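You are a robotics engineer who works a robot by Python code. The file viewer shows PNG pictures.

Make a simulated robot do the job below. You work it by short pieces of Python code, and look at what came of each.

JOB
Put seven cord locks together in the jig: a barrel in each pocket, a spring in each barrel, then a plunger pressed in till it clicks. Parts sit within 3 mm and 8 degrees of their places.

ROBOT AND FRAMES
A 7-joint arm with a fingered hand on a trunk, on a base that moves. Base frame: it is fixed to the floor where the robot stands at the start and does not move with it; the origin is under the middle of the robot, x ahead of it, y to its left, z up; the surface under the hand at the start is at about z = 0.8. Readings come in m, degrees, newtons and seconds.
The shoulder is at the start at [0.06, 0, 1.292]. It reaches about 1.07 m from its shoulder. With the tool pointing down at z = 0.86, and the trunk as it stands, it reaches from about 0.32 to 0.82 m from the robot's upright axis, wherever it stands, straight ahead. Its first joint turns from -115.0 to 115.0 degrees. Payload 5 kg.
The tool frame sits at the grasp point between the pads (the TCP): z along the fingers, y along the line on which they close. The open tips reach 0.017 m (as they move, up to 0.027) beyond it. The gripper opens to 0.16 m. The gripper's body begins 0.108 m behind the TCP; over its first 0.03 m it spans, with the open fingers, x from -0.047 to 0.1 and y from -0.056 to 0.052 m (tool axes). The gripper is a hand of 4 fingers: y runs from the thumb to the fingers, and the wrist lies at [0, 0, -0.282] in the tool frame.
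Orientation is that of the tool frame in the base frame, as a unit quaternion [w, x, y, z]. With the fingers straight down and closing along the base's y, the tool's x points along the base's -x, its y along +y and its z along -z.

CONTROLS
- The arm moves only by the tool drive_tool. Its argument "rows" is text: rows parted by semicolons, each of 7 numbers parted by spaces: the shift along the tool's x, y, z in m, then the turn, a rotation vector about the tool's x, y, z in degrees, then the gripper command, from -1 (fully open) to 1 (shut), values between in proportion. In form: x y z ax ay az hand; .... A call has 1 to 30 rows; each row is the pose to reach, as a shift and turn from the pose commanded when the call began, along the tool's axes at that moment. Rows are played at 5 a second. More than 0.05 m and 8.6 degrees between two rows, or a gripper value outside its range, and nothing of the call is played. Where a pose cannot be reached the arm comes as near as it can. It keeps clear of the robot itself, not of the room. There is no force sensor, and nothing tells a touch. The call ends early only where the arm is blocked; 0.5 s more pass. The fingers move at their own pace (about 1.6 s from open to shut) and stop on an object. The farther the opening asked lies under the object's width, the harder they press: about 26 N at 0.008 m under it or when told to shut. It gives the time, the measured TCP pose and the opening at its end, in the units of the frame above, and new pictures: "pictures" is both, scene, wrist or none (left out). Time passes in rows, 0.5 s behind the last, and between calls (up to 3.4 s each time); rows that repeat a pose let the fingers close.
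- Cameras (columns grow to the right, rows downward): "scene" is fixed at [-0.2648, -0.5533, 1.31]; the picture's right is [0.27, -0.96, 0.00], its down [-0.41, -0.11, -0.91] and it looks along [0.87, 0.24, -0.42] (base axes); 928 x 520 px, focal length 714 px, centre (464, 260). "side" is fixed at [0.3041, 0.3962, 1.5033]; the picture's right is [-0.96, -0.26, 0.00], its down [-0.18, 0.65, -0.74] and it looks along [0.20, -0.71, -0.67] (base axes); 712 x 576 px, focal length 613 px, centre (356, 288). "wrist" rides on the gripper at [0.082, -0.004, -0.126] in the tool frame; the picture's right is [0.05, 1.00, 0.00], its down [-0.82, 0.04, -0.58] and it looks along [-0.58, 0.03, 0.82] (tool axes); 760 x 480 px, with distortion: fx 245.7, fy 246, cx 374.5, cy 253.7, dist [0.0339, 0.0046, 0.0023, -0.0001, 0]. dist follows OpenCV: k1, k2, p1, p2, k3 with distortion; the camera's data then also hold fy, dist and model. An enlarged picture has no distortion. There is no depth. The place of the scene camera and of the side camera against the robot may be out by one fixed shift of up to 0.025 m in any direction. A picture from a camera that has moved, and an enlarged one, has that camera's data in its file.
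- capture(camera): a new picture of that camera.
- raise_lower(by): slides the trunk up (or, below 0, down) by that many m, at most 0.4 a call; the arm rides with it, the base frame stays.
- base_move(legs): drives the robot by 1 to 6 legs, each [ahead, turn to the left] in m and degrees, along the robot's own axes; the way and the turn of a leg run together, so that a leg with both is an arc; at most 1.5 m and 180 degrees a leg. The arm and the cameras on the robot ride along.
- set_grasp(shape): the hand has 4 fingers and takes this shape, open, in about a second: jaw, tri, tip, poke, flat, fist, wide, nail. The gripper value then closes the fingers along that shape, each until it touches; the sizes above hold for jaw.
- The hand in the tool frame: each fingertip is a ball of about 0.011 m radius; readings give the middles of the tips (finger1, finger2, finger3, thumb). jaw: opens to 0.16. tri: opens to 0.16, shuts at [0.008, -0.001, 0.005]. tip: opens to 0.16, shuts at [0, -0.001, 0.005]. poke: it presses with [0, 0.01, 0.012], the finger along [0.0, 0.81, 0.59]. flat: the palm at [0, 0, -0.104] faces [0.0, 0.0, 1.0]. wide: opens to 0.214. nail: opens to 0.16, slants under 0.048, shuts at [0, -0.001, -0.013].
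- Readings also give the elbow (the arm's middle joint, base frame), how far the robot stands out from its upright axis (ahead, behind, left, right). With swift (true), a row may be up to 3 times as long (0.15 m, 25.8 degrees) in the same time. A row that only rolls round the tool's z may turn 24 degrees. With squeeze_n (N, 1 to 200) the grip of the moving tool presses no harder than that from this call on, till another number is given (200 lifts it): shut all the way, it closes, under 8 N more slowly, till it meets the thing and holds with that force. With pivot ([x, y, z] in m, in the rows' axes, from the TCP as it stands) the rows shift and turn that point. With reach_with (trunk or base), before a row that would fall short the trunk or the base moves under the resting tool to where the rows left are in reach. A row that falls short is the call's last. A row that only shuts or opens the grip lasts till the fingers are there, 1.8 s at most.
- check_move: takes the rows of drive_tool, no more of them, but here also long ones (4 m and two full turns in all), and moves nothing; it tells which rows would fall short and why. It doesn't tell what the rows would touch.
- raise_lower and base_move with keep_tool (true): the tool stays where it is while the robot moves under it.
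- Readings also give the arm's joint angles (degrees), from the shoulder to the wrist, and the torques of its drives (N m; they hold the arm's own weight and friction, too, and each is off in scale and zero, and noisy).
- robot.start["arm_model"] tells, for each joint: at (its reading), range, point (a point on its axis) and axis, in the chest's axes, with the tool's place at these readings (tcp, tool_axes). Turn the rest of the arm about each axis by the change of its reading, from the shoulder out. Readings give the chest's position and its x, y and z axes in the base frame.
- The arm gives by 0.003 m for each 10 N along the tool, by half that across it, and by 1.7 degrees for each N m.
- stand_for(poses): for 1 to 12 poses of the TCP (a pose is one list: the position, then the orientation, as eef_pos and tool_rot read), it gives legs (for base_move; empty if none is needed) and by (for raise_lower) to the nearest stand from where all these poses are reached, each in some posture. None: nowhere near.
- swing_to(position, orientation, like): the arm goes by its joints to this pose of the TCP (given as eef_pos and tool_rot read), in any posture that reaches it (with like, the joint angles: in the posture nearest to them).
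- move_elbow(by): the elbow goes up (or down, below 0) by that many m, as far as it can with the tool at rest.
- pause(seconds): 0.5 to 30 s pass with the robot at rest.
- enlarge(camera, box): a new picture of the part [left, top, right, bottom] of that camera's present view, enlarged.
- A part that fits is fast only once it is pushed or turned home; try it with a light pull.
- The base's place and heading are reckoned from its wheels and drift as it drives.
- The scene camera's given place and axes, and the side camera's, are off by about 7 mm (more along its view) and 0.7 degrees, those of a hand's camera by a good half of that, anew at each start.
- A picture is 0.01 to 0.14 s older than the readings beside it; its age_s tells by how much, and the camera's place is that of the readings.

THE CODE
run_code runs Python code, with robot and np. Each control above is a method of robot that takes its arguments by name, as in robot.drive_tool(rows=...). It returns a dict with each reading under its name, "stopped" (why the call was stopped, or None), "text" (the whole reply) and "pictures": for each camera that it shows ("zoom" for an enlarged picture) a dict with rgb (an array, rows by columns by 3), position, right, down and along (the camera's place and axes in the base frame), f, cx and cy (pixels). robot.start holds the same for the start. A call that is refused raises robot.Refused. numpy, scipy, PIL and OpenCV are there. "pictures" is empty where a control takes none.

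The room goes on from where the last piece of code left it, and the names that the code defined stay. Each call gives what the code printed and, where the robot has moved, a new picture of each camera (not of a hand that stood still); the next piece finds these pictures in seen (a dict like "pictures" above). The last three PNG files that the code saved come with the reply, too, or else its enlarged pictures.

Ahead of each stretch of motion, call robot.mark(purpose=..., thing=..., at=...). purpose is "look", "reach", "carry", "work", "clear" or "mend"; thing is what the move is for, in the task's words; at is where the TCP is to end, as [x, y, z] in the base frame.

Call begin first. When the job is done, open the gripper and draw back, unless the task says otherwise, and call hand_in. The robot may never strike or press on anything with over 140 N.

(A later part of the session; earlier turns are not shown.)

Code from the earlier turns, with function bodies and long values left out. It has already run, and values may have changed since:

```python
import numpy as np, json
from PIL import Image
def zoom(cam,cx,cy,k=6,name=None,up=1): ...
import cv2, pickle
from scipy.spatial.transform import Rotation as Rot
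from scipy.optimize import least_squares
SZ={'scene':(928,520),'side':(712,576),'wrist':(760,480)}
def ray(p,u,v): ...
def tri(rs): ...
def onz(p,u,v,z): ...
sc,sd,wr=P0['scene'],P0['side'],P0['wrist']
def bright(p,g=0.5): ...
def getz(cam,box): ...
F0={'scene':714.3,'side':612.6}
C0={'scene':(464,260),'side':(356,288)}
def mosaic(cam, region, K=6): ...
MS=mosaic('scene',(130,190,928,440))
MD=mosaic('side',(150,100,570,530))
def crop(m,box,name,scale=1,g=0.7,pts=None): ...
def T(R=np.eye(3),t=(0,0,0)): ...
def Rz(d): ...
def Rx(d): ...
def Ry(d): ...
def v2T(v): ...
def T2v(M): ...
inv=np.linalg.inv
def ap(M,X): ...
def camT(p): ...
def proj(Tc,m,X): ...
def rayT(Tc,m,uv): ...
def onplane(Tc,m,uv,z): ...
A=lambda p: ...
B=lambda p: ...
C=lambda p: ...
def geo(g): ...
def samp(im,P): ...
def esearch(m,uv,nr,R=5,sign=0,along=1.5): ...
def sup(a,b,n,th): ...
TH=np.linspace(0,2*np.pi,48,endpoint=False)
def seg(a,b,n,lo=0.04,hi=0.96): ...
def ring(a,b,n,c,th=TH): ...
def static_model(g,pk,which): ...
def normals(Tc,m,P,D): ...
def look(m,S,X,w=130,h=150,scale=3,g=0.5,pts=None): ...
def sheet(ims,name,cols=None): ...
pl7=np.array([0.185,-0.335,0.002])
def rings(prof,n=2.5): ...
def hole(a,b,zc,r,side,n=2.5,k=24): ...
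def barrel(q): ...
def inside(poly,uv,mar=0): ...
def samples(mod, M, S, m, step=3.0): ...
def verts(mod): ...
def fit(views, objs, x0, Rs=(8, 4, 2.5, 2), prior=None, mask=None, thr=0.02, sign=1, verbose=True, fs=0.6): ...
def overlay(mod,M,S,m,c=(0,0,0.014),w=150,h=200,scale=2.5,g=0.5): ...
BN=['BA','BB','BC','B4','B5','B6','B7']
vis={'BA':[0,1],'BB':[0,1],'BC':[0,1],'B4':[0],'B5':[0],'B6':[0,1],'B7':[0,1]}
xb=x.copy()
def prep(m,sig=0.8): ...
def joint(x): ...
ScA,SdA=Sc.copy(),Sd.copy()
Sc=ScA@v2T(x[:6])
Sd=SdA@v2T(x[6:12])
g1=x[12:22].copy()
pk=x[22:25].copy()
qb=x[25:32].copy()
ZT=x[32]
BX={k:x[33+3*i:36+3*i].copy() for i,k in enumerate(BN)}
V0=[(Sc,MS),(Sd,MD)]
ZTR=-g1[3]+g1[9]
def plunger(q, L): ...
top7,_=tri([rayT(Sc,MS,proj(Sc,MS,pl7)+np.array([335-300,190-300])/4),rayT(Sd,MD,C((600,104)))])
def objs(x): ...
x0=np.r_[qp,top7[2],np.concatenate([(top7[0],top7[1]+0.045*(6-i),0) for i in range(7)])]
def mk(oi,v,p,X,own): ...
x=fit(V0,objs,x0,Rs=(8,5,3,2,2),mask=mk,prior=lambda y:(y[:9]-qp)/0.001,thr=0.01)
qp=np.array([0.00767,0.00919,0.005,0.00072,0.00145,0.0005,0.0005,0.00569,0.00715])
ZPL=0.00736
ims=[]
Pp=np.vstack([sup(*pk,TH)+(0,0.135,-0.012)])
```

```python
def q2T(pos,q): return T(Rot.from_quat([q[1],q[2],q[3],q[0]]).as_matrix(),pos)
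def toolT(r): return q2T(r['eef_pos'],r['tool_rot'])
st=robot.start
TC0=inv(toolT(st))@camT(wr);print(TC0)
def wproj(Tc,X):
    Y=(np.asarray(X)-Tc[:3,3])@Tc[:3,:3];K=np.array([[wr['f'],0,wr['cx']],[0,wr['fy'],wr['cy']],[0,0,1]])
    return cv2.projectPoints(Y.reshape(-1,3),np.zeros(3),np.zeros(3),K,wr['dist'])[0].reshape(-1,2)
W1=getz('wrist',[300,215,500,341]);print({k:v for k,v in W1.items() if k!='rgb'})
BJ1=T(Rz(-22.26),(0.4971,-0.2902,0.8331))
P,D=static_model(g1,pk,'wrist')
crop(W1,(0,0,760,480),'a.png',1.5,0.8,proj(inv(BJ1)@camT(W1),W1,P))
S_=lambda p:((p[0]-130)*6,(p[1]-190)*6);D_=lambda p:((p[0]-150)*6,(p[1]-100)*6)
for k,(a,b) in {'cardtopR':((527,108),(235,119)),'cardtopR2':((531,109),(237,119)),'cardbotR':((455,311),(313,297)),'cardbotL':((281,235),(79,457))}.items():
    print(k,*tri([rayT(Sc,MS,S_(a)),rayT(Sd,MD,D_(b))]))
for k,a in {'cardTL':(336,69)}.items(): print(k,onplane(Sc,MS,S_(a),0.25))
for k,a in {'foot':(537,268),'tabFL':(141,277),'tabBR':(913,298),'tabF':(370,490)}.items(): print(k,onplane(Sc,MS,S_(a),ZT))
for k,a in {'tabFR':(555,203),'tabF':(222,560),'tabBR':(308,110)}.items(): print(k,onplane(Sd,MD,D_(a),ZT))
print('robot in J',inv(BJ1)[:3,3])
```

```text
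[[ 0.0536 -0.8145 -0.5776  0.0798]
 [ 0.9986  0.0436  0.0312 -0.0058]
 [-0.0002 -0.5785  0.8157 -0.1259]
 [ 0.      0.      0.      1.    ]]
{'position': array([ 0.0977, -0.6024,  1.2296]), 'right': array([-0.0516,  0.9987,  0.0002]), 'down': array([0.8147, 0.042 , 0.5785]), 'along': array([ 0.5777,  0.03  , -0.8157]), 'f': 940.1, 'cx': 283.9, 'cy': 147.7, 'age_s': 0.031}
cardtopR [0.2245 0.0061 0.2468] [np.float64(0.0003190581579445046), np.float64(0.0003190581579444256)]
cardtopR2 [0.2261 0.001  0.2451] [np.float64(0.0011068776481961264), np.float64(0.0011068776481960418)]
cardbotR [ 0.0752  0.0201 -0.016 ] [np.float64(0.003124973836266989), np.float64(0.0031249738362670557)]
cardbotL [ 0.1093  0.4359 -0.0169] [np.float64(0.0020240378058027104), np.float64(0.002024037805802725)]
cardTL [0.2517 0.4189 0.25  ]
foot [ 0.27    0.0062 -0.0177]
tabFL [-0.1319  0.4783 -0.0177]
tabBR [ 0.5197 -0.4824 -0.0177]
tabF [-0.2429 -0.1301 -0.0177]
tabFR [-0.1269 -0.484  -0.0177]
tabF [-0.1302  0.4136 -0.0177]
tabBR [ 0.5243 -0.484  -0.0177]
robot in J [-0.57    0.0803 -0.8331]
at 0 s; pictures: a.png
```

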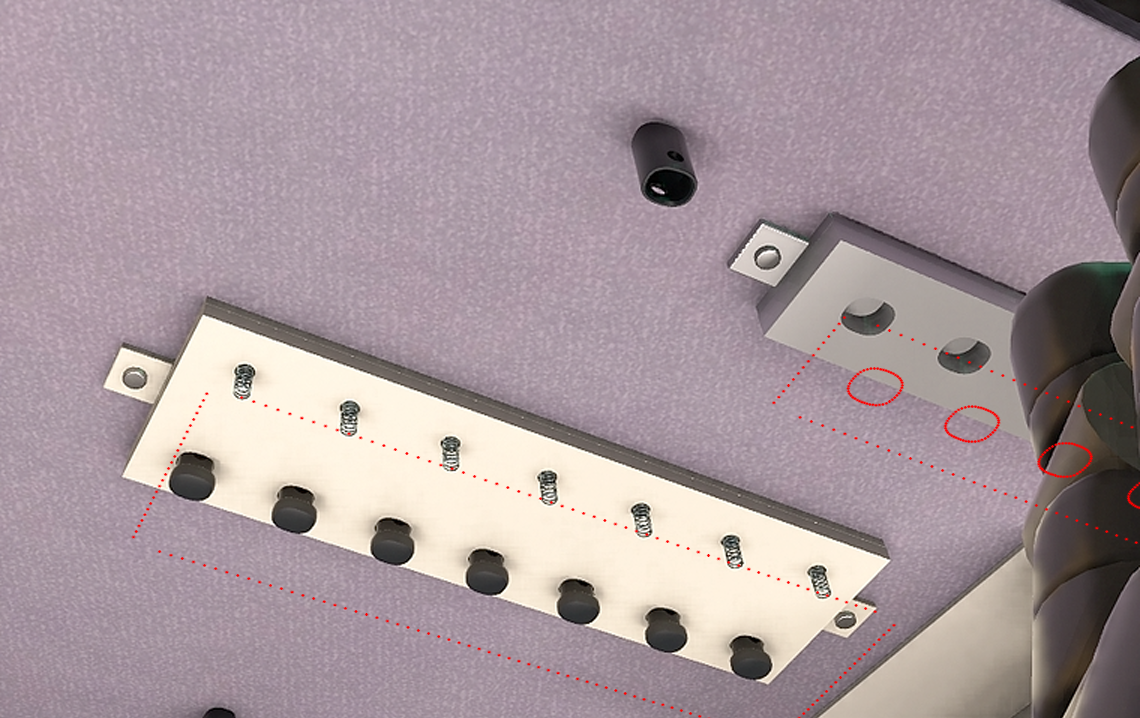

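```python
G=geo(g1)
def pnp(S0,m,pts,uv):
    s=least_squares(lambda x:(proj(S0@v2T(x),m,pts)-uv).ravel(),np.zeros(6),x_scale='jac');return S0@v2T(s.x),s.fun
Sw,r=pnp(inv(BJ1)@camT(W1),W1,np.array([G[k] for k in('tFR','tBR','tFL','tBL','jFR','jBR','p7','p6')]),np.array([(202,315),(122,477),(890,559),(768,684),(840,241),(765,336),(868,316),(964,355)])/1.5);print(r.round(1))
def fitcam(S0,ms,Rs=(4,2.5,2),mask=None,verbose=True):
    S=S0.copy();P,D=static_model(g1,pk,'wrist')
    for R in Rs:
        obs=[]
        for m in ms:
            uv,nr=normals(S,m,P,D);off,stg=esearch(m,uv,nr,R*m.get('rs',1));ok=(stg>0.02)&(((P-S[:3,3])@S[:3,2])>0.05)
            if mask is not None: ok&=mask(m,uv,P)
            obs.append((m,P[ok],(uv+nr*off[:,None])[ok],nr[ok]))
        s=least_squares(lambda x:np.concatenate([((proj(S@v2T(x),m,p)-q)*n).sum(1) for m,p,q,n in obs]),np.zeros(6),x_scale='jac',loss='cauchy',f_scale=max(0.4,R/5));S=S@v2T(s.x)
    if verbose: print('cam',len(s.fun),np.median(abs(s.fun)).round(2),(abs(s.fun)<1).mean().round(2))
    return S
Sw=fitcam(Sw,[W1]);BJw=camT(W1)@inv(Sw);print(BJw,Rot.from_matrix(BJw[:3,:3]).as_euler('zyx',degrees=True))
Sw_start=Sw.copy()
AM=st['arm_model'];AX=np.array(AM['axis']);AX/=np.linalg.norm(AX,axis=1)[:,None];PT=np.array(AM['point']);Q0=np.array(AM['at']);QR=np.array(AM['range'])
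U,_,V=np.linalg.svd(np.array(AM['tool_axes']).T);TT0=T(U@V,AM['tcp'])
def fk(q,full=False):
    M=np.eye(4);pts=[];axs=[]
    for a,p,d in zip(AX,PT,np.radians(np.array(q)-Q0)):
        pts.append(ap(M,p));axs.append(M[:3,:3]@a)
        R=Rot.from_rotvec(a*d).as_matrix();M=M@T(R,p-R@p)
    return (M@TT0,np.array(pts),np.array(axs)) if full else M@TT0
for q in ([0,38.9,0,88,0,53,0],[0,0,0,0,0,0,0],[0,90,0,0,0,0,0]):
    M,p,a=fk(q,True);print(M,p)
```

```text
[ 0.4  0.1 -0.2  0.1  0.3  0.2 -0.1 -0.3  0.5 -0.6 -0.9  0.1 -0.1  0.2  0.1  0.3]
cam 344 0.06 0.92
[[ 0.9228  0.3854 -0.0021  0.4768]
 [-0.3854  0.9228  0.0012 -0.2942]
 [ 0.0024 -0.0002  1.      0.8175]
 [ 0.      0.      0.      1.    ]] [-22.667   -0.1209  -0.0659]
[[ 0.3779  0.9143  0.1456  0.7128]
 [ 0.9004 -0.3996  0.1722  0.0487]
 [ 0.2156  0.066  -0.9742 -0.2026]
 [ 0.      0.      0.      1.    ]] [[ 0.06    0.0002 -0.0999]
 [ 0.06    0.0002  0.0001]
 [ 0.1328  0.0002  0.0904]
 [ 0.3337  0.0002  0.2763]
 [ 0.4581  0.0002  0.2323]
 [ 0.6718  0.0001  0.0719]
 [ 0.682   0.0122  0.0037]]
[[ 0.0001 -1.      0.0001  0.0601]
 [ 1.      0.0001  0.0001  0.0003]
 [-0.0001  0.0001  1.      1.0618]
 [ 0.      0.      0.      1.    ]] [[ 0.06    0.0002 -0.0999]
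 [ 0.06    0.0002  0.0001]
 [ 0.06    0.0002  0.1161]
 [ 0.0996  0.0002  0.3869]
 [ 0.06    0.0003  0.5128]
 [ 0.06    0.0003  0.78  ]
 [ 0.06    0.0003  0.85  ]]
[[ 0.0002  0.0001  1.      1.1218]
 [ 1.      0.0002 -0.0002  0.    ]
 [-0.0002  1.     -0.0001  0.    ]
 [ 0.      0.      0.      1.    ]] [[ 0.06    0.0002 -0.0999]
 [ 0.06    0.0002  0.0001]
 [ 0.176   0.0002  0.0001]
 [ 0.4468  0.0001 -0.0395]
 [ 0.5727  0.0001  0.0001]
 [ 0.84    0.0001  0.0001]
 [ 0.91    0.0001  0.0001]]
at 0 s; pictures: none, as the robot has not moved
```

```python
BJ=T(Rz(-22.667),BJw[:3,3]);print(inv(BJ)[:3,3])
def RT(th):
    y=-np.array([np.cos(np.radians(th)),np.sin(np.radians(th)),0]);z=np.array([0,0,-1.]);return np.c_[np.cross(y,z),y,z]
def perr(M,Mt): return np.r_[Mt[:3,3]-M[:3,3],Rot.from_matrix(Mt[:3,:3]@M[:3,:3].T).as_rotvec()]
def jac(q):
    M,p,a=fk(q,True);return M,np.vstack([np.cross(a,M[:3,3]-p).T,a.T]),p
def ik(Mt,q,fix=None,it=60):
    q=np.array(q,float);fr=[i for i in range(7) if i!=fix]
    for _ in range(it):
        M,J,p=jac(q);e=perr(M,Mt)
        if np.linalg.norm(e)<1e-6: break
        J=J[:,fr];dq=J.T@np.linalg.solve(J@J.T+1e-5*np.eye(6),e);n=abs(dq).max()
        q[fr]+=np.degrees(dq*min(1,0.3/n))
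    return q,np.linalg.norm(perr(fk(q),Mt))
def wrap(a): return (np.asarray(a)+180)%360-180
stand=(-0.355,0.03,-12)
CH=T(Rz(stand[2]),(stand[0],stand[1],1.2914-0.8175))
tg={'p1':(0,0.135,0),'p4':(0,0,0),'p7':(0,-0.135,0),'s1':(0.132,-0.065,0),'pl7':(0.188,-0.335,0)}
for k in BN: tg[k]=(BX[k][0],BX[k][1],(BX[k][2]+100)%180-100)
for k,(x,y,th) in tg.items():
    Mt=inv(CH)@T(RT(th),(x,y,0.02));s='%s th=%d '%(k,th)
    for j3 in(-50,-24,0,24):
        az=np.degrees(np.arctan2(Mt[1,3],Mt[0,3]-0.06))
        q,e=ik(Mt,[-az+j3*0.6,40,j3,100,0,50,160],fix=2)
        s+='\n    '+str(wrap(q).round(0))+(' X' if e>1e-4 else '')
    print(s)
```

```text
[-0.5534  0.0878 -0.8175]
p1 th=0 
    [-88.  74. -50. 137.  93.  60. 103.]
    [-59.  54. -24. 137. 105.  24.  94.]
    [ -34.   49.    0.  137.    2.   -7. -157.]
    [  -8.   54.   24.  137. -117.   24.  -63.]
p4 th=0 
    [-65.  75. -50. 140.  96.  62.  75.]
    [-35.  54. -24. 140. 112.  25.  61.]
    [ -9.  49.   0. 140.   3. -10. 179.]
    [  18.   54.   24.  140. -125.   25.  -81.]
p7 th=0 
    [-38.  73. -50. 134.  91.  58.  56.]
    [-10.  53. -24. 134.  99.  23.  51.]
    [ 15.  49.   0. 134.   1.  -4. 154.]
    [  40.   53.   24.  134. -111.   23. -117.]
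s1 th=0 
    [-46.  72. -50. 118.  76.  54.  88.]
    [-23.  56. -24. 118.  61.  25. 105.]
    [ -1.  52.   0. 118.  -3.  12. 166.]
    [  21.   56.   24.  118.  -73.   25. -140.]
pl7 th=0 
    [ -9.  78. -50.  86.  55.  61.  86.]
    [  7.  66. -24.  86.  28.  42. 107.]
    [ 24.  63.   0.  86.  -9.  36. 135.]
    [ 41.  66.  24.  86. -50.  42. 159.]
BA th=-42 
    [-114.   72.  -50.  114.   73.   55. -157.]
    [ -91.   57.  -24.  114.   54.   26. -137.]
    [-70.  53.   0. 114.  -4.  15. -83.]
    [-48.  57.  24. 114. -68.  26. -35.]
BB th=-81 
    [-108.   80.  -50.  145.  100.   70. -171.]
    [-74.  55. -24. 145. 123.  30. 168.]
    [-46.  50.   0. 145. 176.  18. 111.]
    [ -18.   55.   24.  145. -139.   30.   48.]
BC th=7 
    [-18.  72. -50. 128.  85.  56.  39.]
    [  7.  54. -24. 128.  83.  22.  44.]
    [ 31.  50.   0. 128.  -0.   2. 129.]
    [  55.   54.   24.  128.  -94.   22. -156.]
B4 th=-37 
    [-19.  90. -50.  40.  36.  77. 170.]
    [-11.  85. -24.  40.   9.  69. 180.]
    [  -3.   83.    0.   40.  -18.   67. -170.]
    [   5.   85.   24.   40.  -47.   69. -161.]
B5 th=0 
    [-25.  83. -50.  66.  45.  68. 118.]
    [-12.  74. -24.  66.  18.  54. 134.]
    [  1.  71.   0.  66. -13.  50. 153.]
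    [ 14.  74.  24.  66. -47.  54. 169.]
B6 th=19 
    [-12.  88. -50.  47.  38.  75. 100.]
    [ -3.  82. -24.  47.  11.  66. 112.]
    [  6.  80.   0.  47. -17.  63. 125.]
    [ 16.  82.  24.  47. -47.  66. 135.]
B7 th=-90 
    [ -10.   87.  -50.   53.   40.   73. -155.]
    [   0.   79.  -24.   53.   13.   62. -142.]
    [  11.   77.    0.   53.  -16.   59. -128.]
    [  22.   79.   24.   53.  -47.   62. -116.]
at 0 s; pictures: none, as the robot has not moved
```

```python
BJ=T(Rz(-22.667),BJw[:3,3])
LOG=[]
def show(r):
    print({k:r[k] for k in('stopped','clock','eef_pos','tool_rot','opening','fingertips','joint angles','chest position','robot x, y, heading') if k in r})
robot.mark(purpose='reach',thing='barrel',at=list(map(float,ap(BJ,[*BX['BC'][:2],0.005]))))
r=robot.set_grasp(shape='tip');show(r);last=r
```

```text
{'stopped': None, 'clock': 0.9, 'eef_pos': [0.1775, -0.5968, 1.1037], 'tool_rot': [0.0, 0.001, 1.0, 0.0], 'opening': 0.1599, 'fingertips': [[0.0298, 0.1229, -0.0141], [-0.0003, 0.0908, 0.0074], [-0.0304, 0.123, -0.0135], [0.0001, -0.0934, 0.0042]], 'joint angles': [62.0, 38.9, -24.1, 88.2, -0.3, 66.5, 160.6], 'chest position': [0.001, -0.0002, 1.2914], 'robot x, y, heading': [0.0022, 0.0, -0.1]}
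at 1 s; pictures: scene, wrist, side
```

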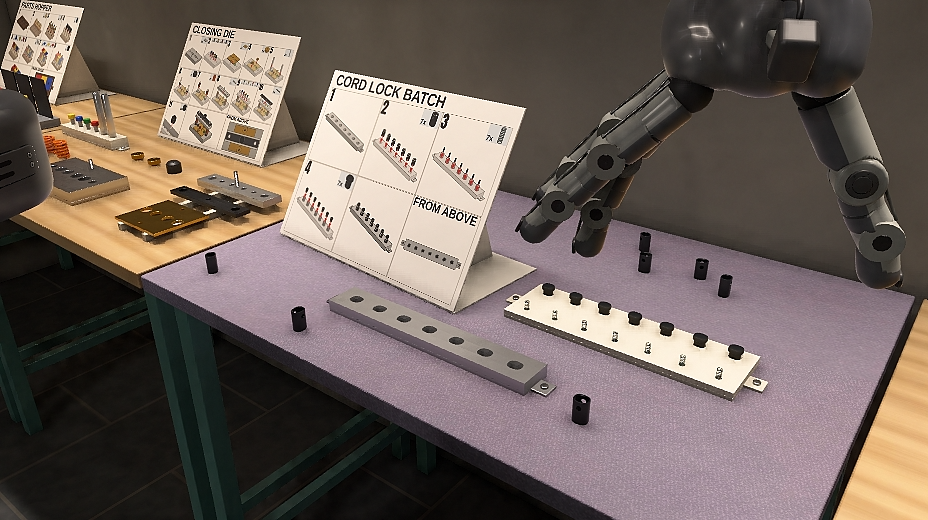

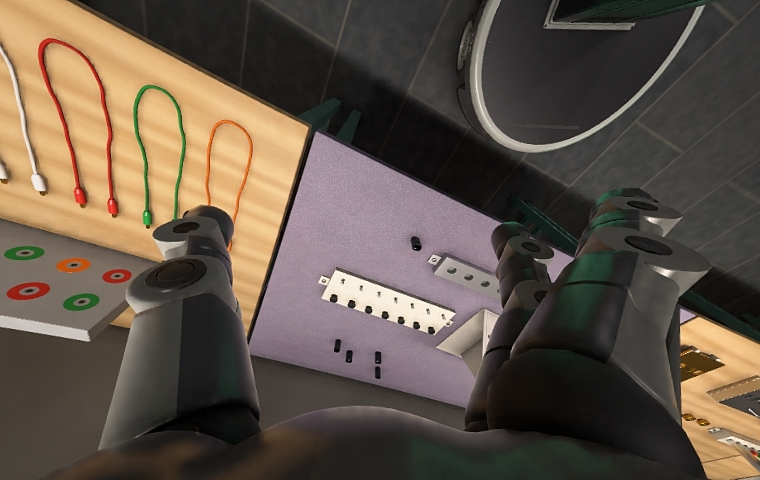

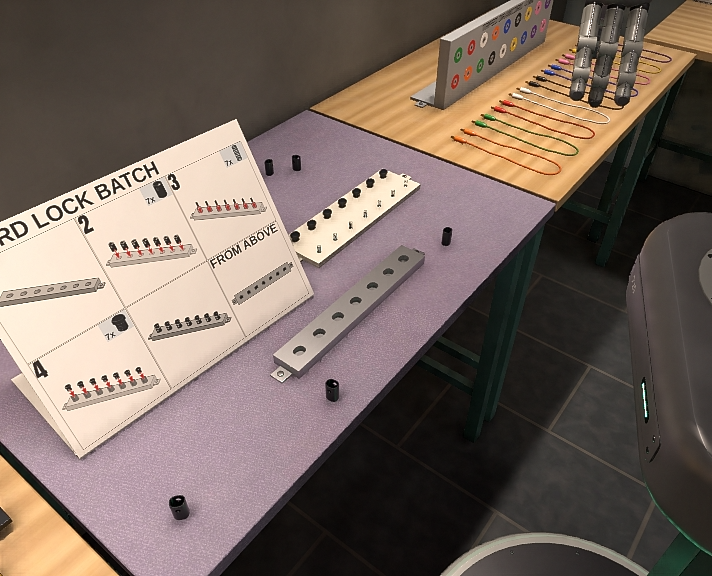

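```python
from scipy.spatial.transform import Slerp
Tcmd=toolT(last); gcmd=-1.0
def gval(o): return float(np.clip(1-2*o/0.16,-1,1))
def pose(x,y,z,th,al=2.9,be=0,off=(0,0,0.005)):
    # tool pose in the jig frame that puts the tool point 'off' at (x,y,z); th: heading of the thumb
    R=RT(th)@Rx(-al)@Ry(be); return T(R,np.array([x,y,z])-R@np.array(off))
def plan(T0,wps,g0,g1=None,vmax=0.042,wmax=8.0,v0=0.012,v1=0.006,acc=0.012,blend=0.04,gspan=(0,0.8),rspan=None):
    # smooth path through the poses wps (base frame); returns list of (T,g)
    P=[T0[:3,3]]+[w[:3,3] for w in wps]; Rs=Rot.from_matrix([T0[:3,:3]]+[w[:3,:3] for w in wps]); n=len(P)-1
    L=np.array([np.linalg.norm(P[i+1]-P[i]) for i in range(n)])+1e-9
    u=np.linspace(0,n,200*n+1); X=np.array([np.interp(u,range(n+1),[p[k] for p in P]) for k in range(3)]).T
    for i in range(1,n):
        b=blend[i-1] if np.ndim(blend) else blend
        a1=min(b/L[i-1],0.5);a2=min(b/L[i],0.5)
        if b<=0: continue
        A_=P[i]+(P[i-1]-P[i])*a1;B_=P[i]+(P[i+1]-P[i])*a2;m=(u>=i-a1)&(u<=i+a2);t=((u[m]-(i-a1))/(a1+a2))[:,None]
        X[m]=(1-t)**2*A_+2*t*(1-t)*P[i]+t**2*B_
    RR=Slerp(range(n+1),Rs)(u)
    dp=np.linalg.norm(np.diff(X,axis=0),axis=1); dr=np.degrees((RR[:-1].inv()*RR[1:]).magnitude())
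    ds=np.maximum(dp,dr*vmax/wmax)+1e-12; s=np.r_[0,np.cumsum(ds)]; sm=(s[1:]+s[:-1])/2
    v=np.minimum(vmax,np.minimum(np.sqrt(v0**2+2*acc*sm),np.sqrt(v1**2+2*acc*(s[-1]-sm))))
    tt=np.r_[0,np.cumsum(ds/v)]; N=max(1,int(np.ceil(tt[-1]-0.02))); uu=np.interp(np.arange(1,N+1)*tt[-1]/N,tt,u)
    R2=Slerp(range(n+1),Rs)(np.clip(uu,0,n)).as_matrix(); g1=g0 if g1 is None else g1; out=[]
    for k in range(N):
        f=np.clip(((k+1)/N-gspan[0])/(gspan[1]-gspan[0]),0,1)
        out.append((T(R2[k],[np.interp(uu[k],u,X[:,j]) for j in range(3)]),g0+(g1-g0)*f))
    return out
def rowstr(T0,path):
    s=[]
    for M,g in path:
        D=inv(T0)@M; s.append(' '.join('%.6f'%v for v in D[:3,3])+' '+' '.join('%.4f'%v for v in Rot.from_matrix(D[:3,:3]).as_rotvec(degrees=True))+' %.4f'%g)
    return '; '.join(s)
def check(path,T0=None):
    return robot.check_move(rows=rowstr(Tcmd if T0 is None else T0,path))['text']
def play(path,quiet=False,**kw):
    global Tcmd,gcmd,last
    for k in range(0,len(path),30):
        seg_=path[k:k+30]; r=robot.drive_tool(rows=rowstr(Tcmd,seg_),**kw); last=r
        Tcmd,gcmd=seg_[-1][0].copy(),seg_[-1][1]
        e=perr(Tcmd,toolT(r))
        LOG.append((Tcmd.copy(),gcmd,{k:v for k,v in r.items() if k!='pictures'}))
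        if not quiet: print('t=%.1f rows=%d err mm'%(r['clock'],len(seg_)),(inv(BJ)[:3,:3]@e[:3]*1000).round(1),'deg',np.degrees(inv(BJ)[:3,:3]@e[3:]).round(2),'open',r['opening'],'q',r['joint angles'],'chest',r['chest position'])
        if r['stopped']:
            print('STOPPED',r['stopped'],r['text']); raise RuntimeError('stopped')
    return r
def mark(p,thing,Tj): robot.mark(purpose=p,thing=thing,at=[round(float(v),4) for v in (BJ@Tj)[:3,3]])
HG=0.026   # pinch height above the barrel's foot
b=BX['BC']
hov=pose(b[0],b[1],ZT+HG+0.035,b[2])
via=pose(b[0]-0.02,b[1]-0.02,0.11,b[2])
path=plan(Tcmd,[BJ@via,BJ@hov],gcmd,gval(0.034));print(len(path));print(check(path))
for k,th in(('BB',98.2),('BA',137.2),('BA',-42.8)):
    print(k,th,check([(BJ@hov,0),(BJ@pose(0,0.045,0.02,0),0),(BJ@pose(*BX[k][:2],0.05,th/2),0),(BJ@pose(*BX[k][:2],0.01,th),0),(BJ@pose(0,0.1,0.05,th/2),0),(BJ@pose(0,0.1,0.02,0),0)]))
```

```text
14
every row is in reach
fingertips at the last pose, as now bent (base frame): [[0.237, -0.501, 0.887], [0.276, -0.48, 0.864], [0.253, -0.443, 0.887], [0.452, -0.529, 0.858]]
BB 98.2 every row is in reach
fingertips at the last pose, as now bent (base frame): [[0.391, -0.182, 0.863], [0.432, -0.166, 0.841], [0.414, -0.126, 0.863], [0.601, -0.237, 0.834]]
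BA 137.2 would fall short: row 4, 5, 6 (row 4: the arm would meet the robot's body; short by 0.025 m and 181.0 degrees; another posture of the arm reaches the last pose; with reach_with the robot looks for a place from which the rows are in reach)
fingertips at the last pose, as now bent (base frame): [[0.391, -0.182, 0.863], [0.432, -0.166, 0.841], [0.414, -0.126, 0.863], [0.601, -0.237, 0.834]]
BA -42.8 would fall short: row 4 (row 4: the arm would meet the robot's body; short by 0.003 m and 2.0 degrees; another posture of the arm reaches the last pose; with reach_with the robot looks for a place from which the rows are in reach)
fingertips at the last pose, as now bent (base frame): [[0.391, -0.182, 0.863], [0.432, -0.166, 0.841], [0.414, -0.126, 0.863], [0.601, -0.237, 0.834]]
at 1 s; pictures: scene, wrist, side
```

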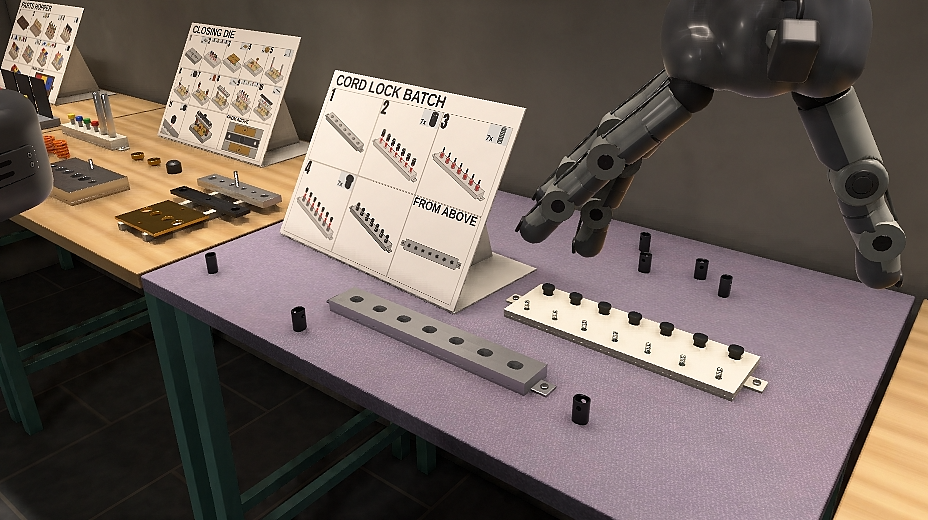

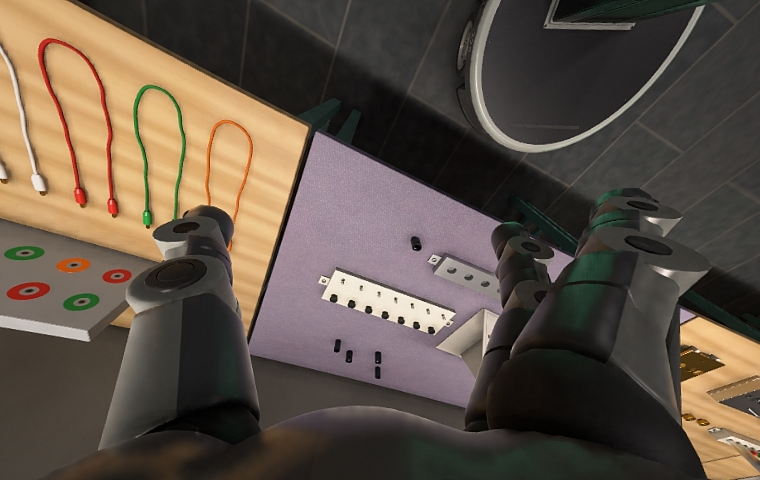

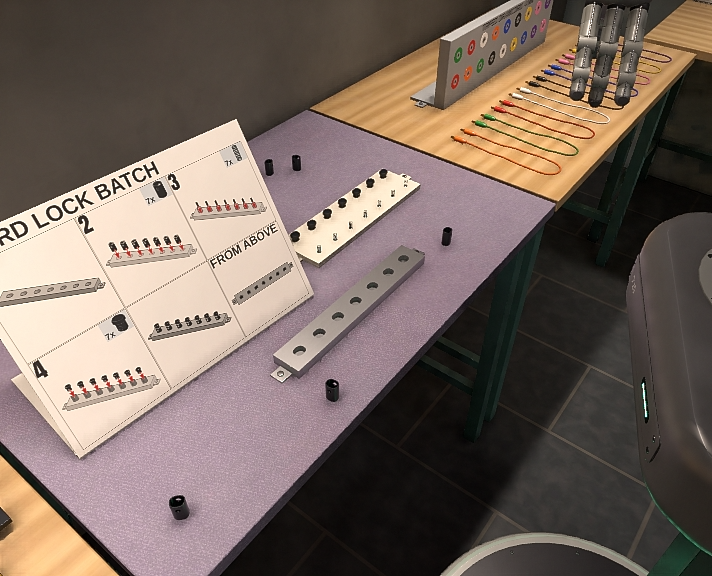

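```python
mark('reach','barrel',pose(b[0],b[1],ZT+HG,b[2]))
r=play(path);show(r)
def zfix(cam,X):
    S={'scene':Sc,'side':Sd}[cam];m={'f':F0[cam],'cx':C0[cam][0],'cy':C0[cam][1]}
    u,v=proj(S,m,np.array(X,float));W,H=SZ[cam];w,h=(154,86) if cam=='scene' else (118,96)
    l=int(np.clip(round(u-w/2),0,W-w));t=int(np.clip(round(v-h/2),0,H-h))
    p=getz(cam,[l,t,l+w,t+h]);k=p['f']/F0[cam]
    return S,p
c=[b[0],b[1],ZT+HG+0.02]
v0=zfix('scene',c);v1=zfix('side',c)
W2=getz('wrist',[250,130,500,288]);print({k:v for k,v in W2.items() if k!='rgb'})
print(inv(toolT(r))@camT(W2))
Image.fromarray(bright(v0[1],0.6)).save('a.png');Image.fromarray(bright(v1[1],0.6)).save('b.png');Image.fromarray(bright(W2,0.6)).save('c.png')
```

```text
t=4.2 rows=14 err mm [-0.3  2.1  1.6] deg [0.08 0.07 0.03] open 0.0313 q [55.1, 59.2, -4.1, 87.8, -7.8, 41.2, 125.3] chest [0.0001, -0.0009, 1.2916]
{'stopped': None, 'clock': 4.2, 'eef_pos': [0.3633, -0.5033, 0.8674], 'tool_rot': [-0.015, -0.604, 0.796, 0.021], 'opening': 0.0313, 'fingertips': [[0.03, 0.1172, -0.0085], [0.0001, 0.0262, 0.0057], [-0.029, 0.1173, -0.008], [-0.0001, -0.0291, 0.0036]], 'joint angles': [55.1, 59.2, -4.1, 87.8, -7.8, 41.2, 125.3], 'chest position': [0.0001, -0.0009, 1.2916], 'robot x, y, heading': [0.0022, 0.0, -0.1]}
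{'position': array([ 0.3518, -0.5878,  0.9927]), 'right': array([-0.9748,  0.2175,  0.0497]), 'down': array([0.2053, 0.7867, 0.5822]), 'along': array([ 0.0875,  0.5777, -0.8115]), 'f': 749.3, 'cx': 378.4, 'cy': 374.6, 'age_s': 0.029}
[[ 0.0529 -0.8138 -0.5787  0.0843]
 [ 0.9986  0.0441  0.0293 -0.0052]
 [ 0.0017 -0.5795  0.815  -0.1259]
 [ 0.      0.      0.      1.    ]]
at 4 s; pictures: scene, wrist, side, a.png, b.png, c.png
```

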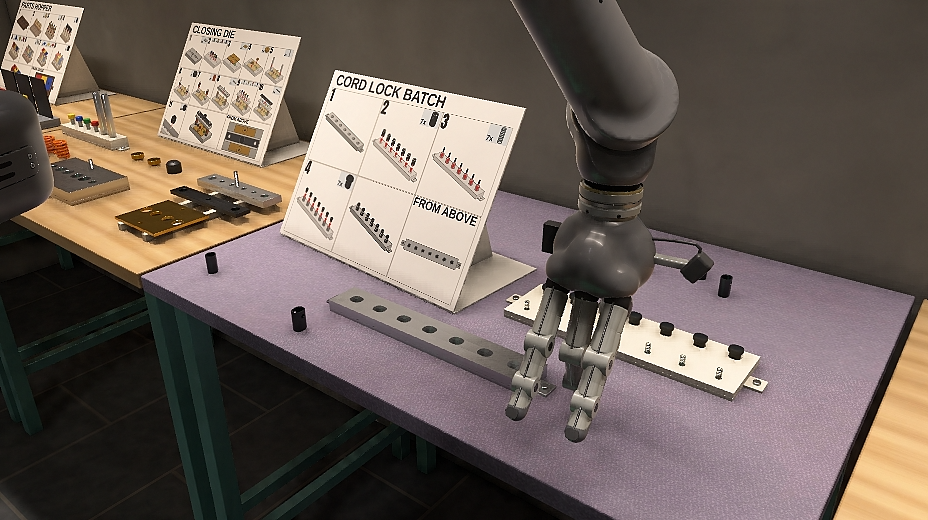

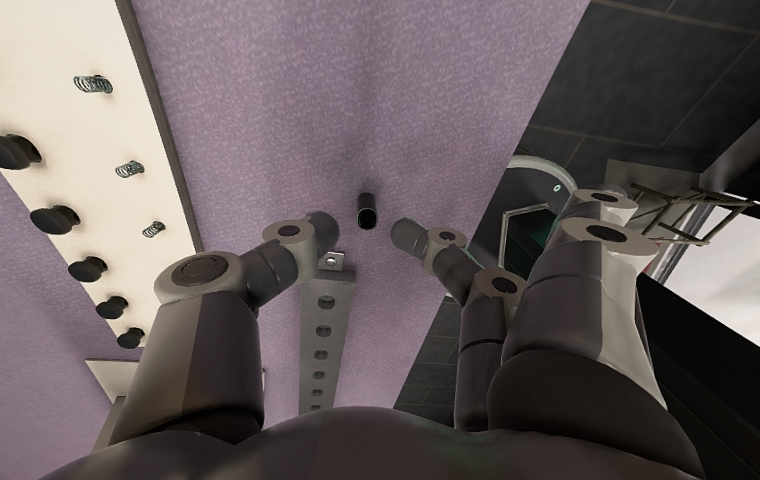

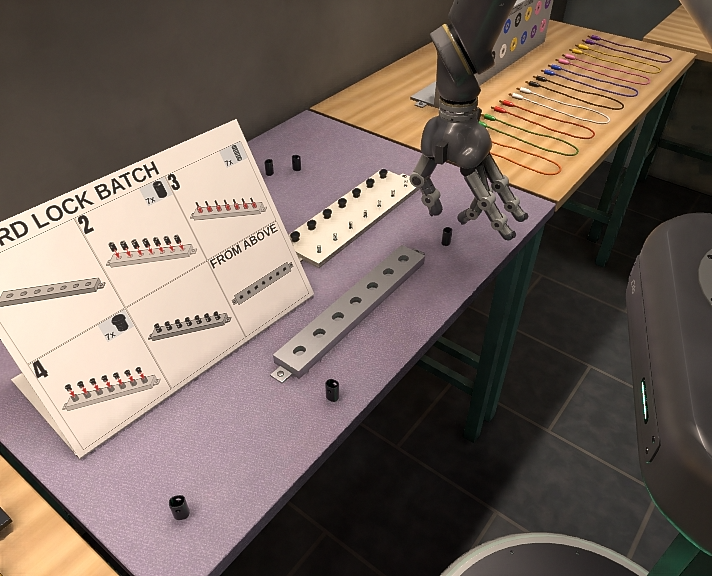

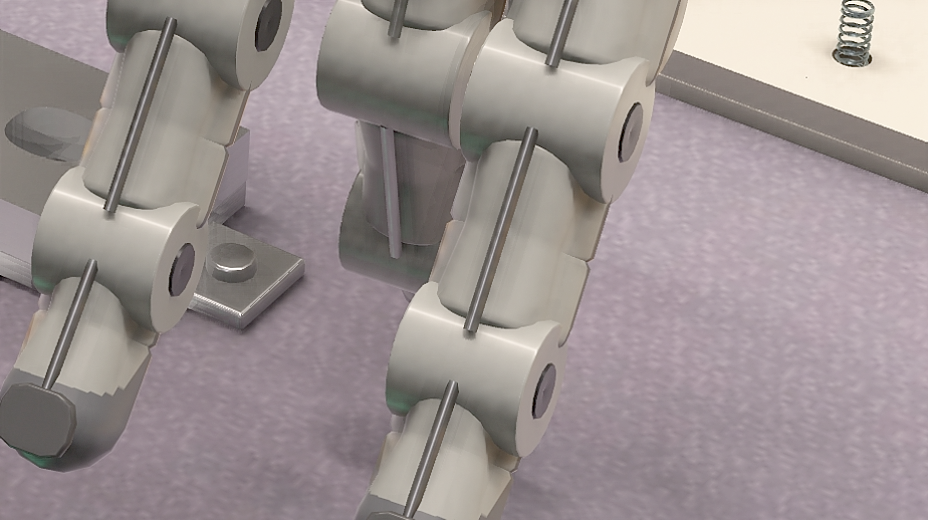

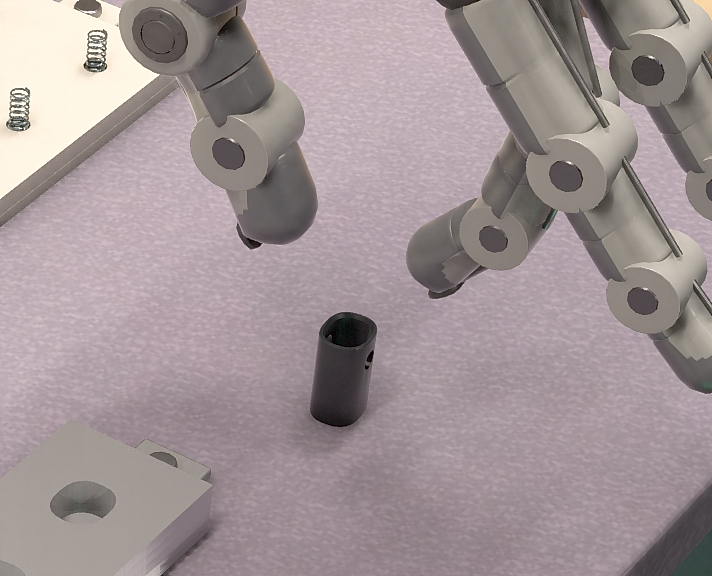

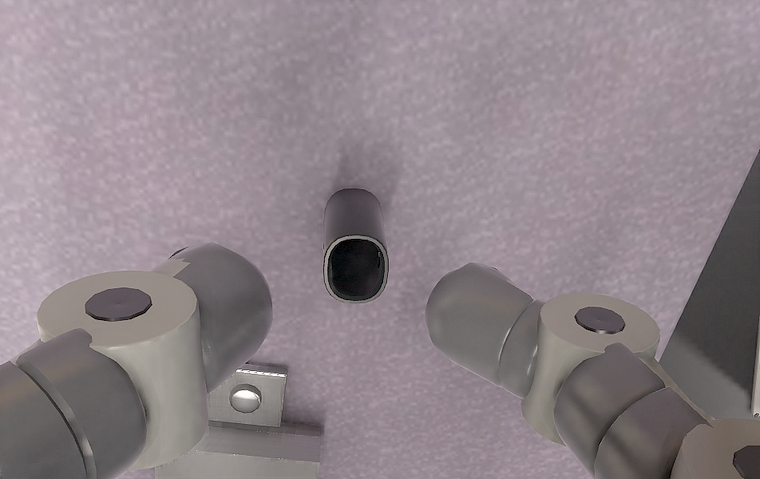

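```python
def wz(cx,cy,k):
    w,h=760/k,480/k;l=np.clip(cx-w/2,0,760-w);t=np.clip(cy-h/2,0,480-h)
    return getz('wrist',[round(l),round(t),round(l+w),round(t+h)])
Wa=wz(330,325,3);Wb=wz(130,130,2.5);Wc=wz(130,300,2.5);Wd=wz(365,228,6)
for w in (Wa,Wb,Wc,Wd): print({k:v for k,v in w.items() if k!='rgb'})
TCam=inv(toolT(st))@camT(wr)
S0=inv(BJ)@camT(W2)
P,D=static_model(g1,pk,'wrist')
sheet([crop(w,(0,0,760,480),None,1,0.7,proj(S0,w,P)) for w in (Wa,Wb,Wc,Wd)],'a.png',2)
```

```text
{'position': array([ 0.3518, -0.5878,  0.9927]), 'right': array([-0.9748,  0.2175,  0.0497]), 'down': array([0.2053, 0.7867, 0.5822]), 'along': array([ 0.0875,  0.5777, -0.8115]), 'f': 744.6, 'cx': 510.8, 'cy': 28.0, 'age_s': 0.029}
{'position': array([ 0.3518, -0.5878,  0.9927]), 'right': array([-0.9748,  0.2175,  0.0497]), 'down': array([0.2053, 0.7867, 0.5822]), 'along': array([ 0.0875,  0.5777, -0.8115]), 'f': 627.8, 'cx': 908.4, 'cy': 546.7, 'age_s': 0.029}
{'position': array([ 0.3518, -0.5878,  0.9927]), 'right': array([-0.9748,  0.2175,  0.0497]), 'down': array([0.2053, 0.7867, 0.5822]), 'along': array([ 0.0875,  0.5777, -0.8115]), 'f': 622.6, 'cx': 904.5, 'cy': 125.3, 'age_s': 0.029}
{'position': array([ 0.3518, -0.5878,  0.9927]), 'right': array([-0.9748,  0.2175,  0.0497]), 'down': array([0.2053, 0.7867, 0.5822]), 'along': array([ 0.0875,  0.5777, -0.8115]), 'f': 1474.7, 'cx': 436.5, 'cy': 393.4, 'age_s': 0.029}
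at 4 s; pictures: a.png
```

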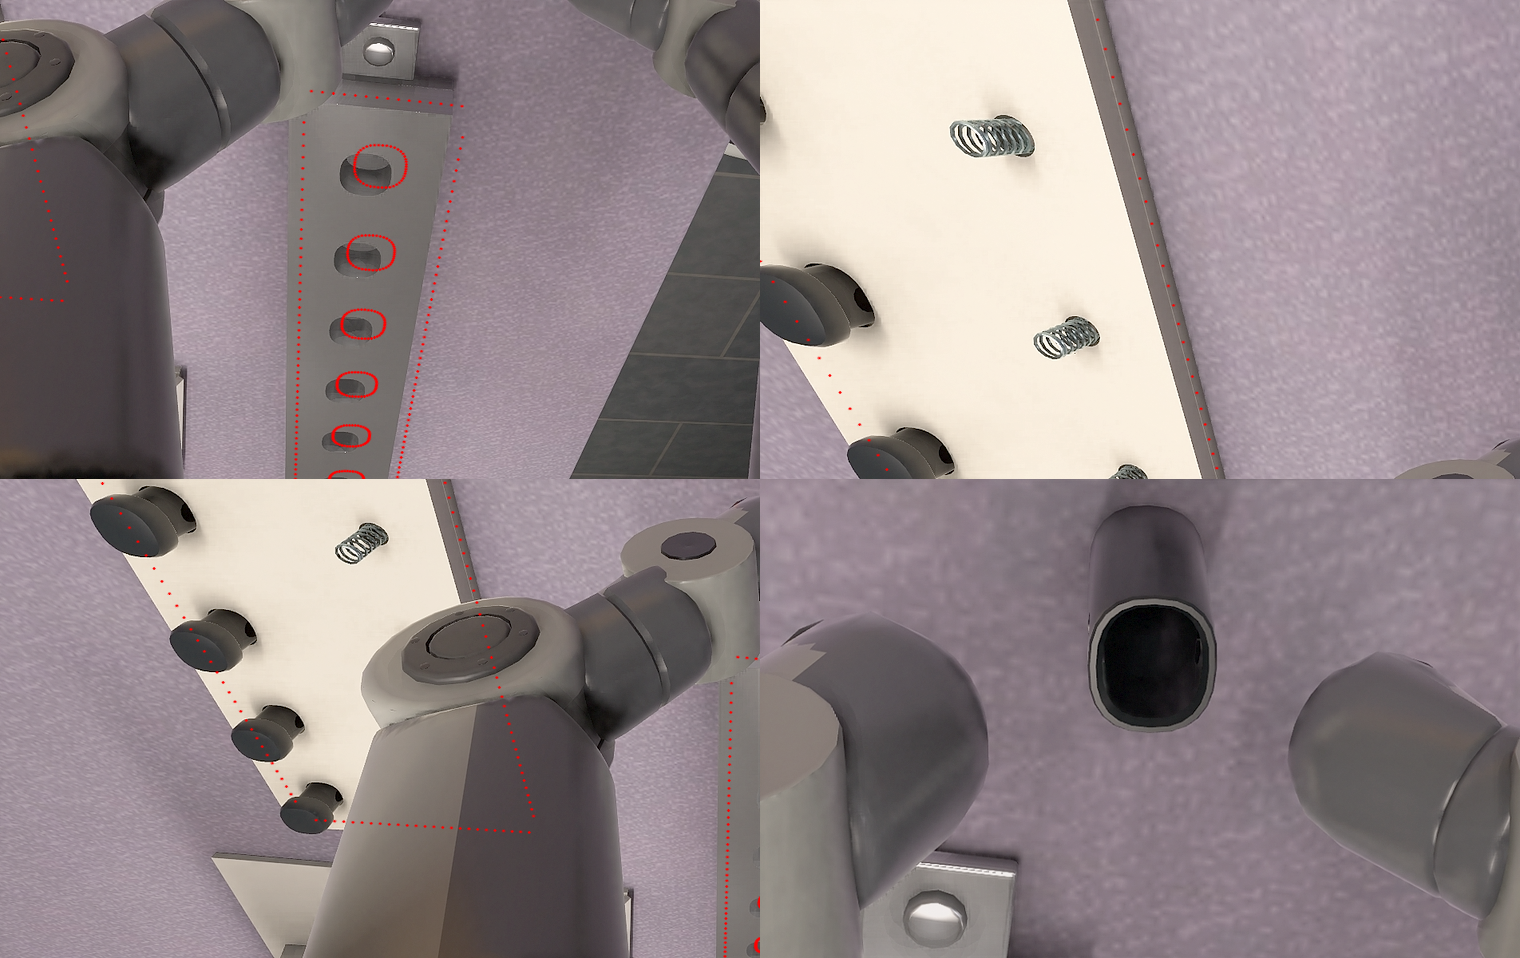

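```python
HM=np.zeros((480,760),np.uint8)
cv2.fillPoly(HM,[np.array(p,np.int32) for p in (
 [(30,480),(100,440),(160,300),(150,285),(162,255),(200,245),(238,246),(258,238),(260,216),(300,208),(345,206),(366,225),(366,245),(340,282),(310,295),(283,318),(280,420),(330,402),(400,402),(440,412),(440,320),(400,272),(368,250),(368,222),(385,208),(425,215),(472,226),(478,260),(512,264),(555,208),(572,180),(644,190),(644,218),(668,243),(660,330),(710,480)],)],1)
Kw=np.array([[wr['f'],0,wr['cx']],[0,wr['fy'],wr['cy']],[0,0,1]])
def handfree(m,uv):
    n=np.c_[(uv[:,0]-m['cx'])/m['f'],(uv[:,1]-m['cy'])/m['f']];r2=np.clip((n**2).sum(1),0,6)
    n=n*(1+0.0339*r2+0.0046*r2**2)[:,None];u=n[:,0]*245.7+374.5;v=n[:,1]*246+253.7
    return HM[np.clip(v,0,479).astype(int),np.clip(u,0,759).astype(int)]==0
PLh=lambda i:T(np.eye(3),(0.188,-0.065-0.045*i,ZPL))
mplT=plunger(qp,ZPL-ZTR);mbar=barrel(qb)
BT={k:T(Rz(BX[k][2]),(*BX[k][:2],ZT)) for k in BN}
WORLD={k:(mbar,BT[k]) for k in BN}; WORLD.update({'P%d'%(i+1):(mplT,PLh(i)) for i in range(7)})
EMPTY=[True]*7
def fitw(S0,ms,Rs=(8,4,2.5,2),skip=(),verbose=True,prior=None,extra=None):
    S=S0.copy();P,D=static_model(g1,pk,'wrist');keep=np.ones(len(P),bool)
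    for i in range(7): keep[48*i:48*i+48]=EMPTY[i]
    P,D=P[keep],D[keep]
    for R in Rs:
        obs=[]
        for m in ms:
            Rr=R*max(1,m['f']/750)
            fr=((P-S[:3,3])@S[:3,2])>0.05
            uv,nr=normals(S,m,P[fr],D[fr]);ok=handfree(m,uv)&(uv>5).all(1)&(uv<(755,475)).all(1)
            if extra is not None: ok&=extra(S,m,uv)
            if ok.any():
                off,stg=esearch(m,uv[ok],nr[ok],Rr);k=stg>0.012
                obs.append((m,P[fr][ok][k],(uv[ok]+nr[ok]*off[:,None])[k],nr[ok][k]))
            for nm,(mod,M) in WORLD.items():
                if nm in skip or (M[:3,3]-S[:3,3])@S[:3,2]<0.05: continue
                c=proj(S,m,M[:3,3])
                if not(-60<c[0]<820 and -60<c[1]<540): continue
                i,j,t,p,nr,own=samples(mod,M,S,m,6);V=ap(M,verts(mod));X=V[i]*(1-t)+V[j]*t
                ok=(own>=0)&handfree(m,p)&(p>5).all(1)&(p<(755,475)).all(1)&(X[:,2]>mod.get('zmin',ZTR+0.001 if nm[0]=='P' else -1))
                if extra is not None: ok&=extra(S,m,p)
                if not ok.any(): continue
                off,stg=esearch(m,p[ok],nr[ok],Rr,1);k=stg>0.02
                obs.append((m,X[ok][k],(p[ok]+nr[ok]*off[:,None])[k],nr[ok][k]))
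        def res(x):
            Sx=S@v2T(x);r=[((proj(Sx,m,p)-q)*n).sum(1) for m,p,q,n in obs]
            if prior is not None:
                e=T2v(inv(S0)@Sx);r+=[e[:3]/prior[0]*0.3,e[3:]/np.radians(prior[1])*0.3]
            return np.concatenate(r)
        s=least_squares(res,np.zeros(6),x_scale='jac',loss='cauchy',f_scale=max(0.4,R/4));S=S@v2T(s.x)
    C=np.linalg.pinv(s.jac.T@s.jac)*0.3**2
    fitw.q=(len(s.fun),np.median(abs(s.fun)),(abs(s.fun)<1).mean())
    if verbose: print('wcam n=%d med=%.2f in=%.2f'%fitw.q,'sd mm',(np.sqrt(np.diag(C))[:3]*1000).round(2))
    return S
pts=np.array([G['p7'],G['p6'],G['p5'],G['p4'],[0.132,-0.29,ZTR],[0.132,-0.245,ZTR],[0.188,-0.2,ZPL],[0.188,-0.065,ZPL]])
ob=[(Wa,(365,174)),(Wa,(357,260)),(Wa,(351,330)),(Wa,(345,390)),(Wb,(255,136)),(Wb,(320,331)),(Wc,(120,45)),(Wc,(303,338))]
s=least_squares(lambda x:np.concatenate([proj(S0@v2T(x),m,p)-q for p,(m,q) in zip(pts,ob)]),np.zeros(6),x_scale='jac',loss='soft_l1');print(s.fun.round(1))
Sw=fitw(S0@v2T(s.x),[Wa,Wb,Wc,Wd])
print(T2v(inv(S0)@Sw)[:3]*1000,np.degrees(T2v(inv(S0)@Sw)[3:]),(Sw[:3,3]-S0[:3,3])*1000)
def sphere_fit(views,c0,r0,arcs,Rs=(15,8,4,3),fixr=False):
    x=np.r_[c0,r0]
    def pts(x,S,m,arc):
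        d=x[:3]-S[:3,3];L=np.linalg.norm(d);d=d/L;e1=S[:3,0]-d*(S[:3,0]@d);e1/=np.linalg.norm(e1);e2=np.cross(d,e1)
        t=np.radians(np.linspace(*arc,40));rr=x[3]*np.sqrt(1-(x[3]/L)**2)
        return x[:3]-d*x[3]**2/L+rr*(np.cos(t)[:,None]*e1+np.sin(t)[:,None]*e2)
    for R in Rs:
        obs=[]
        for (S,m),arc in zip(views,arcs):
            uv=proj(S,m,pts(x,S,m,arc));nr=uv-proj(S,m,x[:3]);nr/=np.linalg.norm(nr,axis=1)[:,None]
            off,stg=esearch(m,uv,nr,R*m['f']/np.linalg.norm(x[:3]-S[:3,3])/5000);obs.append((uv+nr*off[:,None],nr,stg>0.01))
        s=least_squares(lambda y:np.concatenate([((proj(S,m,pts(y,S,m,arc))-q)*n).sum(1)[ok] for (S,m),arc,(q,n,ok) in zip(views,arcs,obs)]+[[(y[3]-r0)*(1e6 if fixr else 0)]]),x,x_scale='jac',loss='cauchy',f_scale=1);x=s.x
    return x,np.median(abs(s.fun)),[proj(S,m,pts(x,S,m,arc)) for (S,m),arc in zip(views,arcs)]
cf,_=tri([rayT(Sw,Wd,(615,262)),rayT(*v1,(440,258))]);ct,_2=tri([rayT(Sw,Wd,(118,250)),rayT(*v1,(277,205))]);print(cf,_,ct,_2)
xf,e,pf=sphere_fit([(Sw,Wd),v1],cf,0.011,[(120,240),(120,260)]);print(xf,e)
xt,e,pt=sphere_fit([(Sw,Wd),v1],ct,0.013,[(-80,40),(-20,110)]);print(xt,e)
Tr=inv(BJ)@toolT(last);print('reading',ap(Tr,np.array(last['fingertips'])[[1,3]]))
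sheet([crop(Wd,(0,0,760,480),None,1,0.6,np.vstack([pf[0],pt[0]])),crop(v1[1],(180,100,560,340),None,2,0.6,np.vstack([pf[1],pt[1]]))],'a.png')
```

```text
[-0.   0.6 -0.1 -0.3 -0.9  0.2 -0.5 -0.5 -1.5 -1.1  2.5 -0.8  6.3  5.5 -0.1  1.2]
wcam n=639 med=0.08 in=0.92 sd mm [0.03 0.03 0.03]
[ 4.239  -2.36   -0.5963] [0.0876 0.1859 0.0805] [-3.8152 -2.9794 -0.6793]
[-0.0453 -0.2492  0.0421] [np.float64(8.55792540297912e-05), np.float64(8.557925402978424e-05)] [ 0.0062 -0.2427  0.0419] [np.float64(0.0005017503083059266), np.float64(0.0005017503083059239)]
[-0.0468 -0.2486  0.0439  0.0105] 0.6117770733394885
[ 0.0067 -0.2418  0.043   0.0123] 0.47240627456837037
reading [[-0.0504 -0.24    0.0456]
 [ 0.0045 -0.233   0.0448]]
at 4 s; pictures: a.png
```

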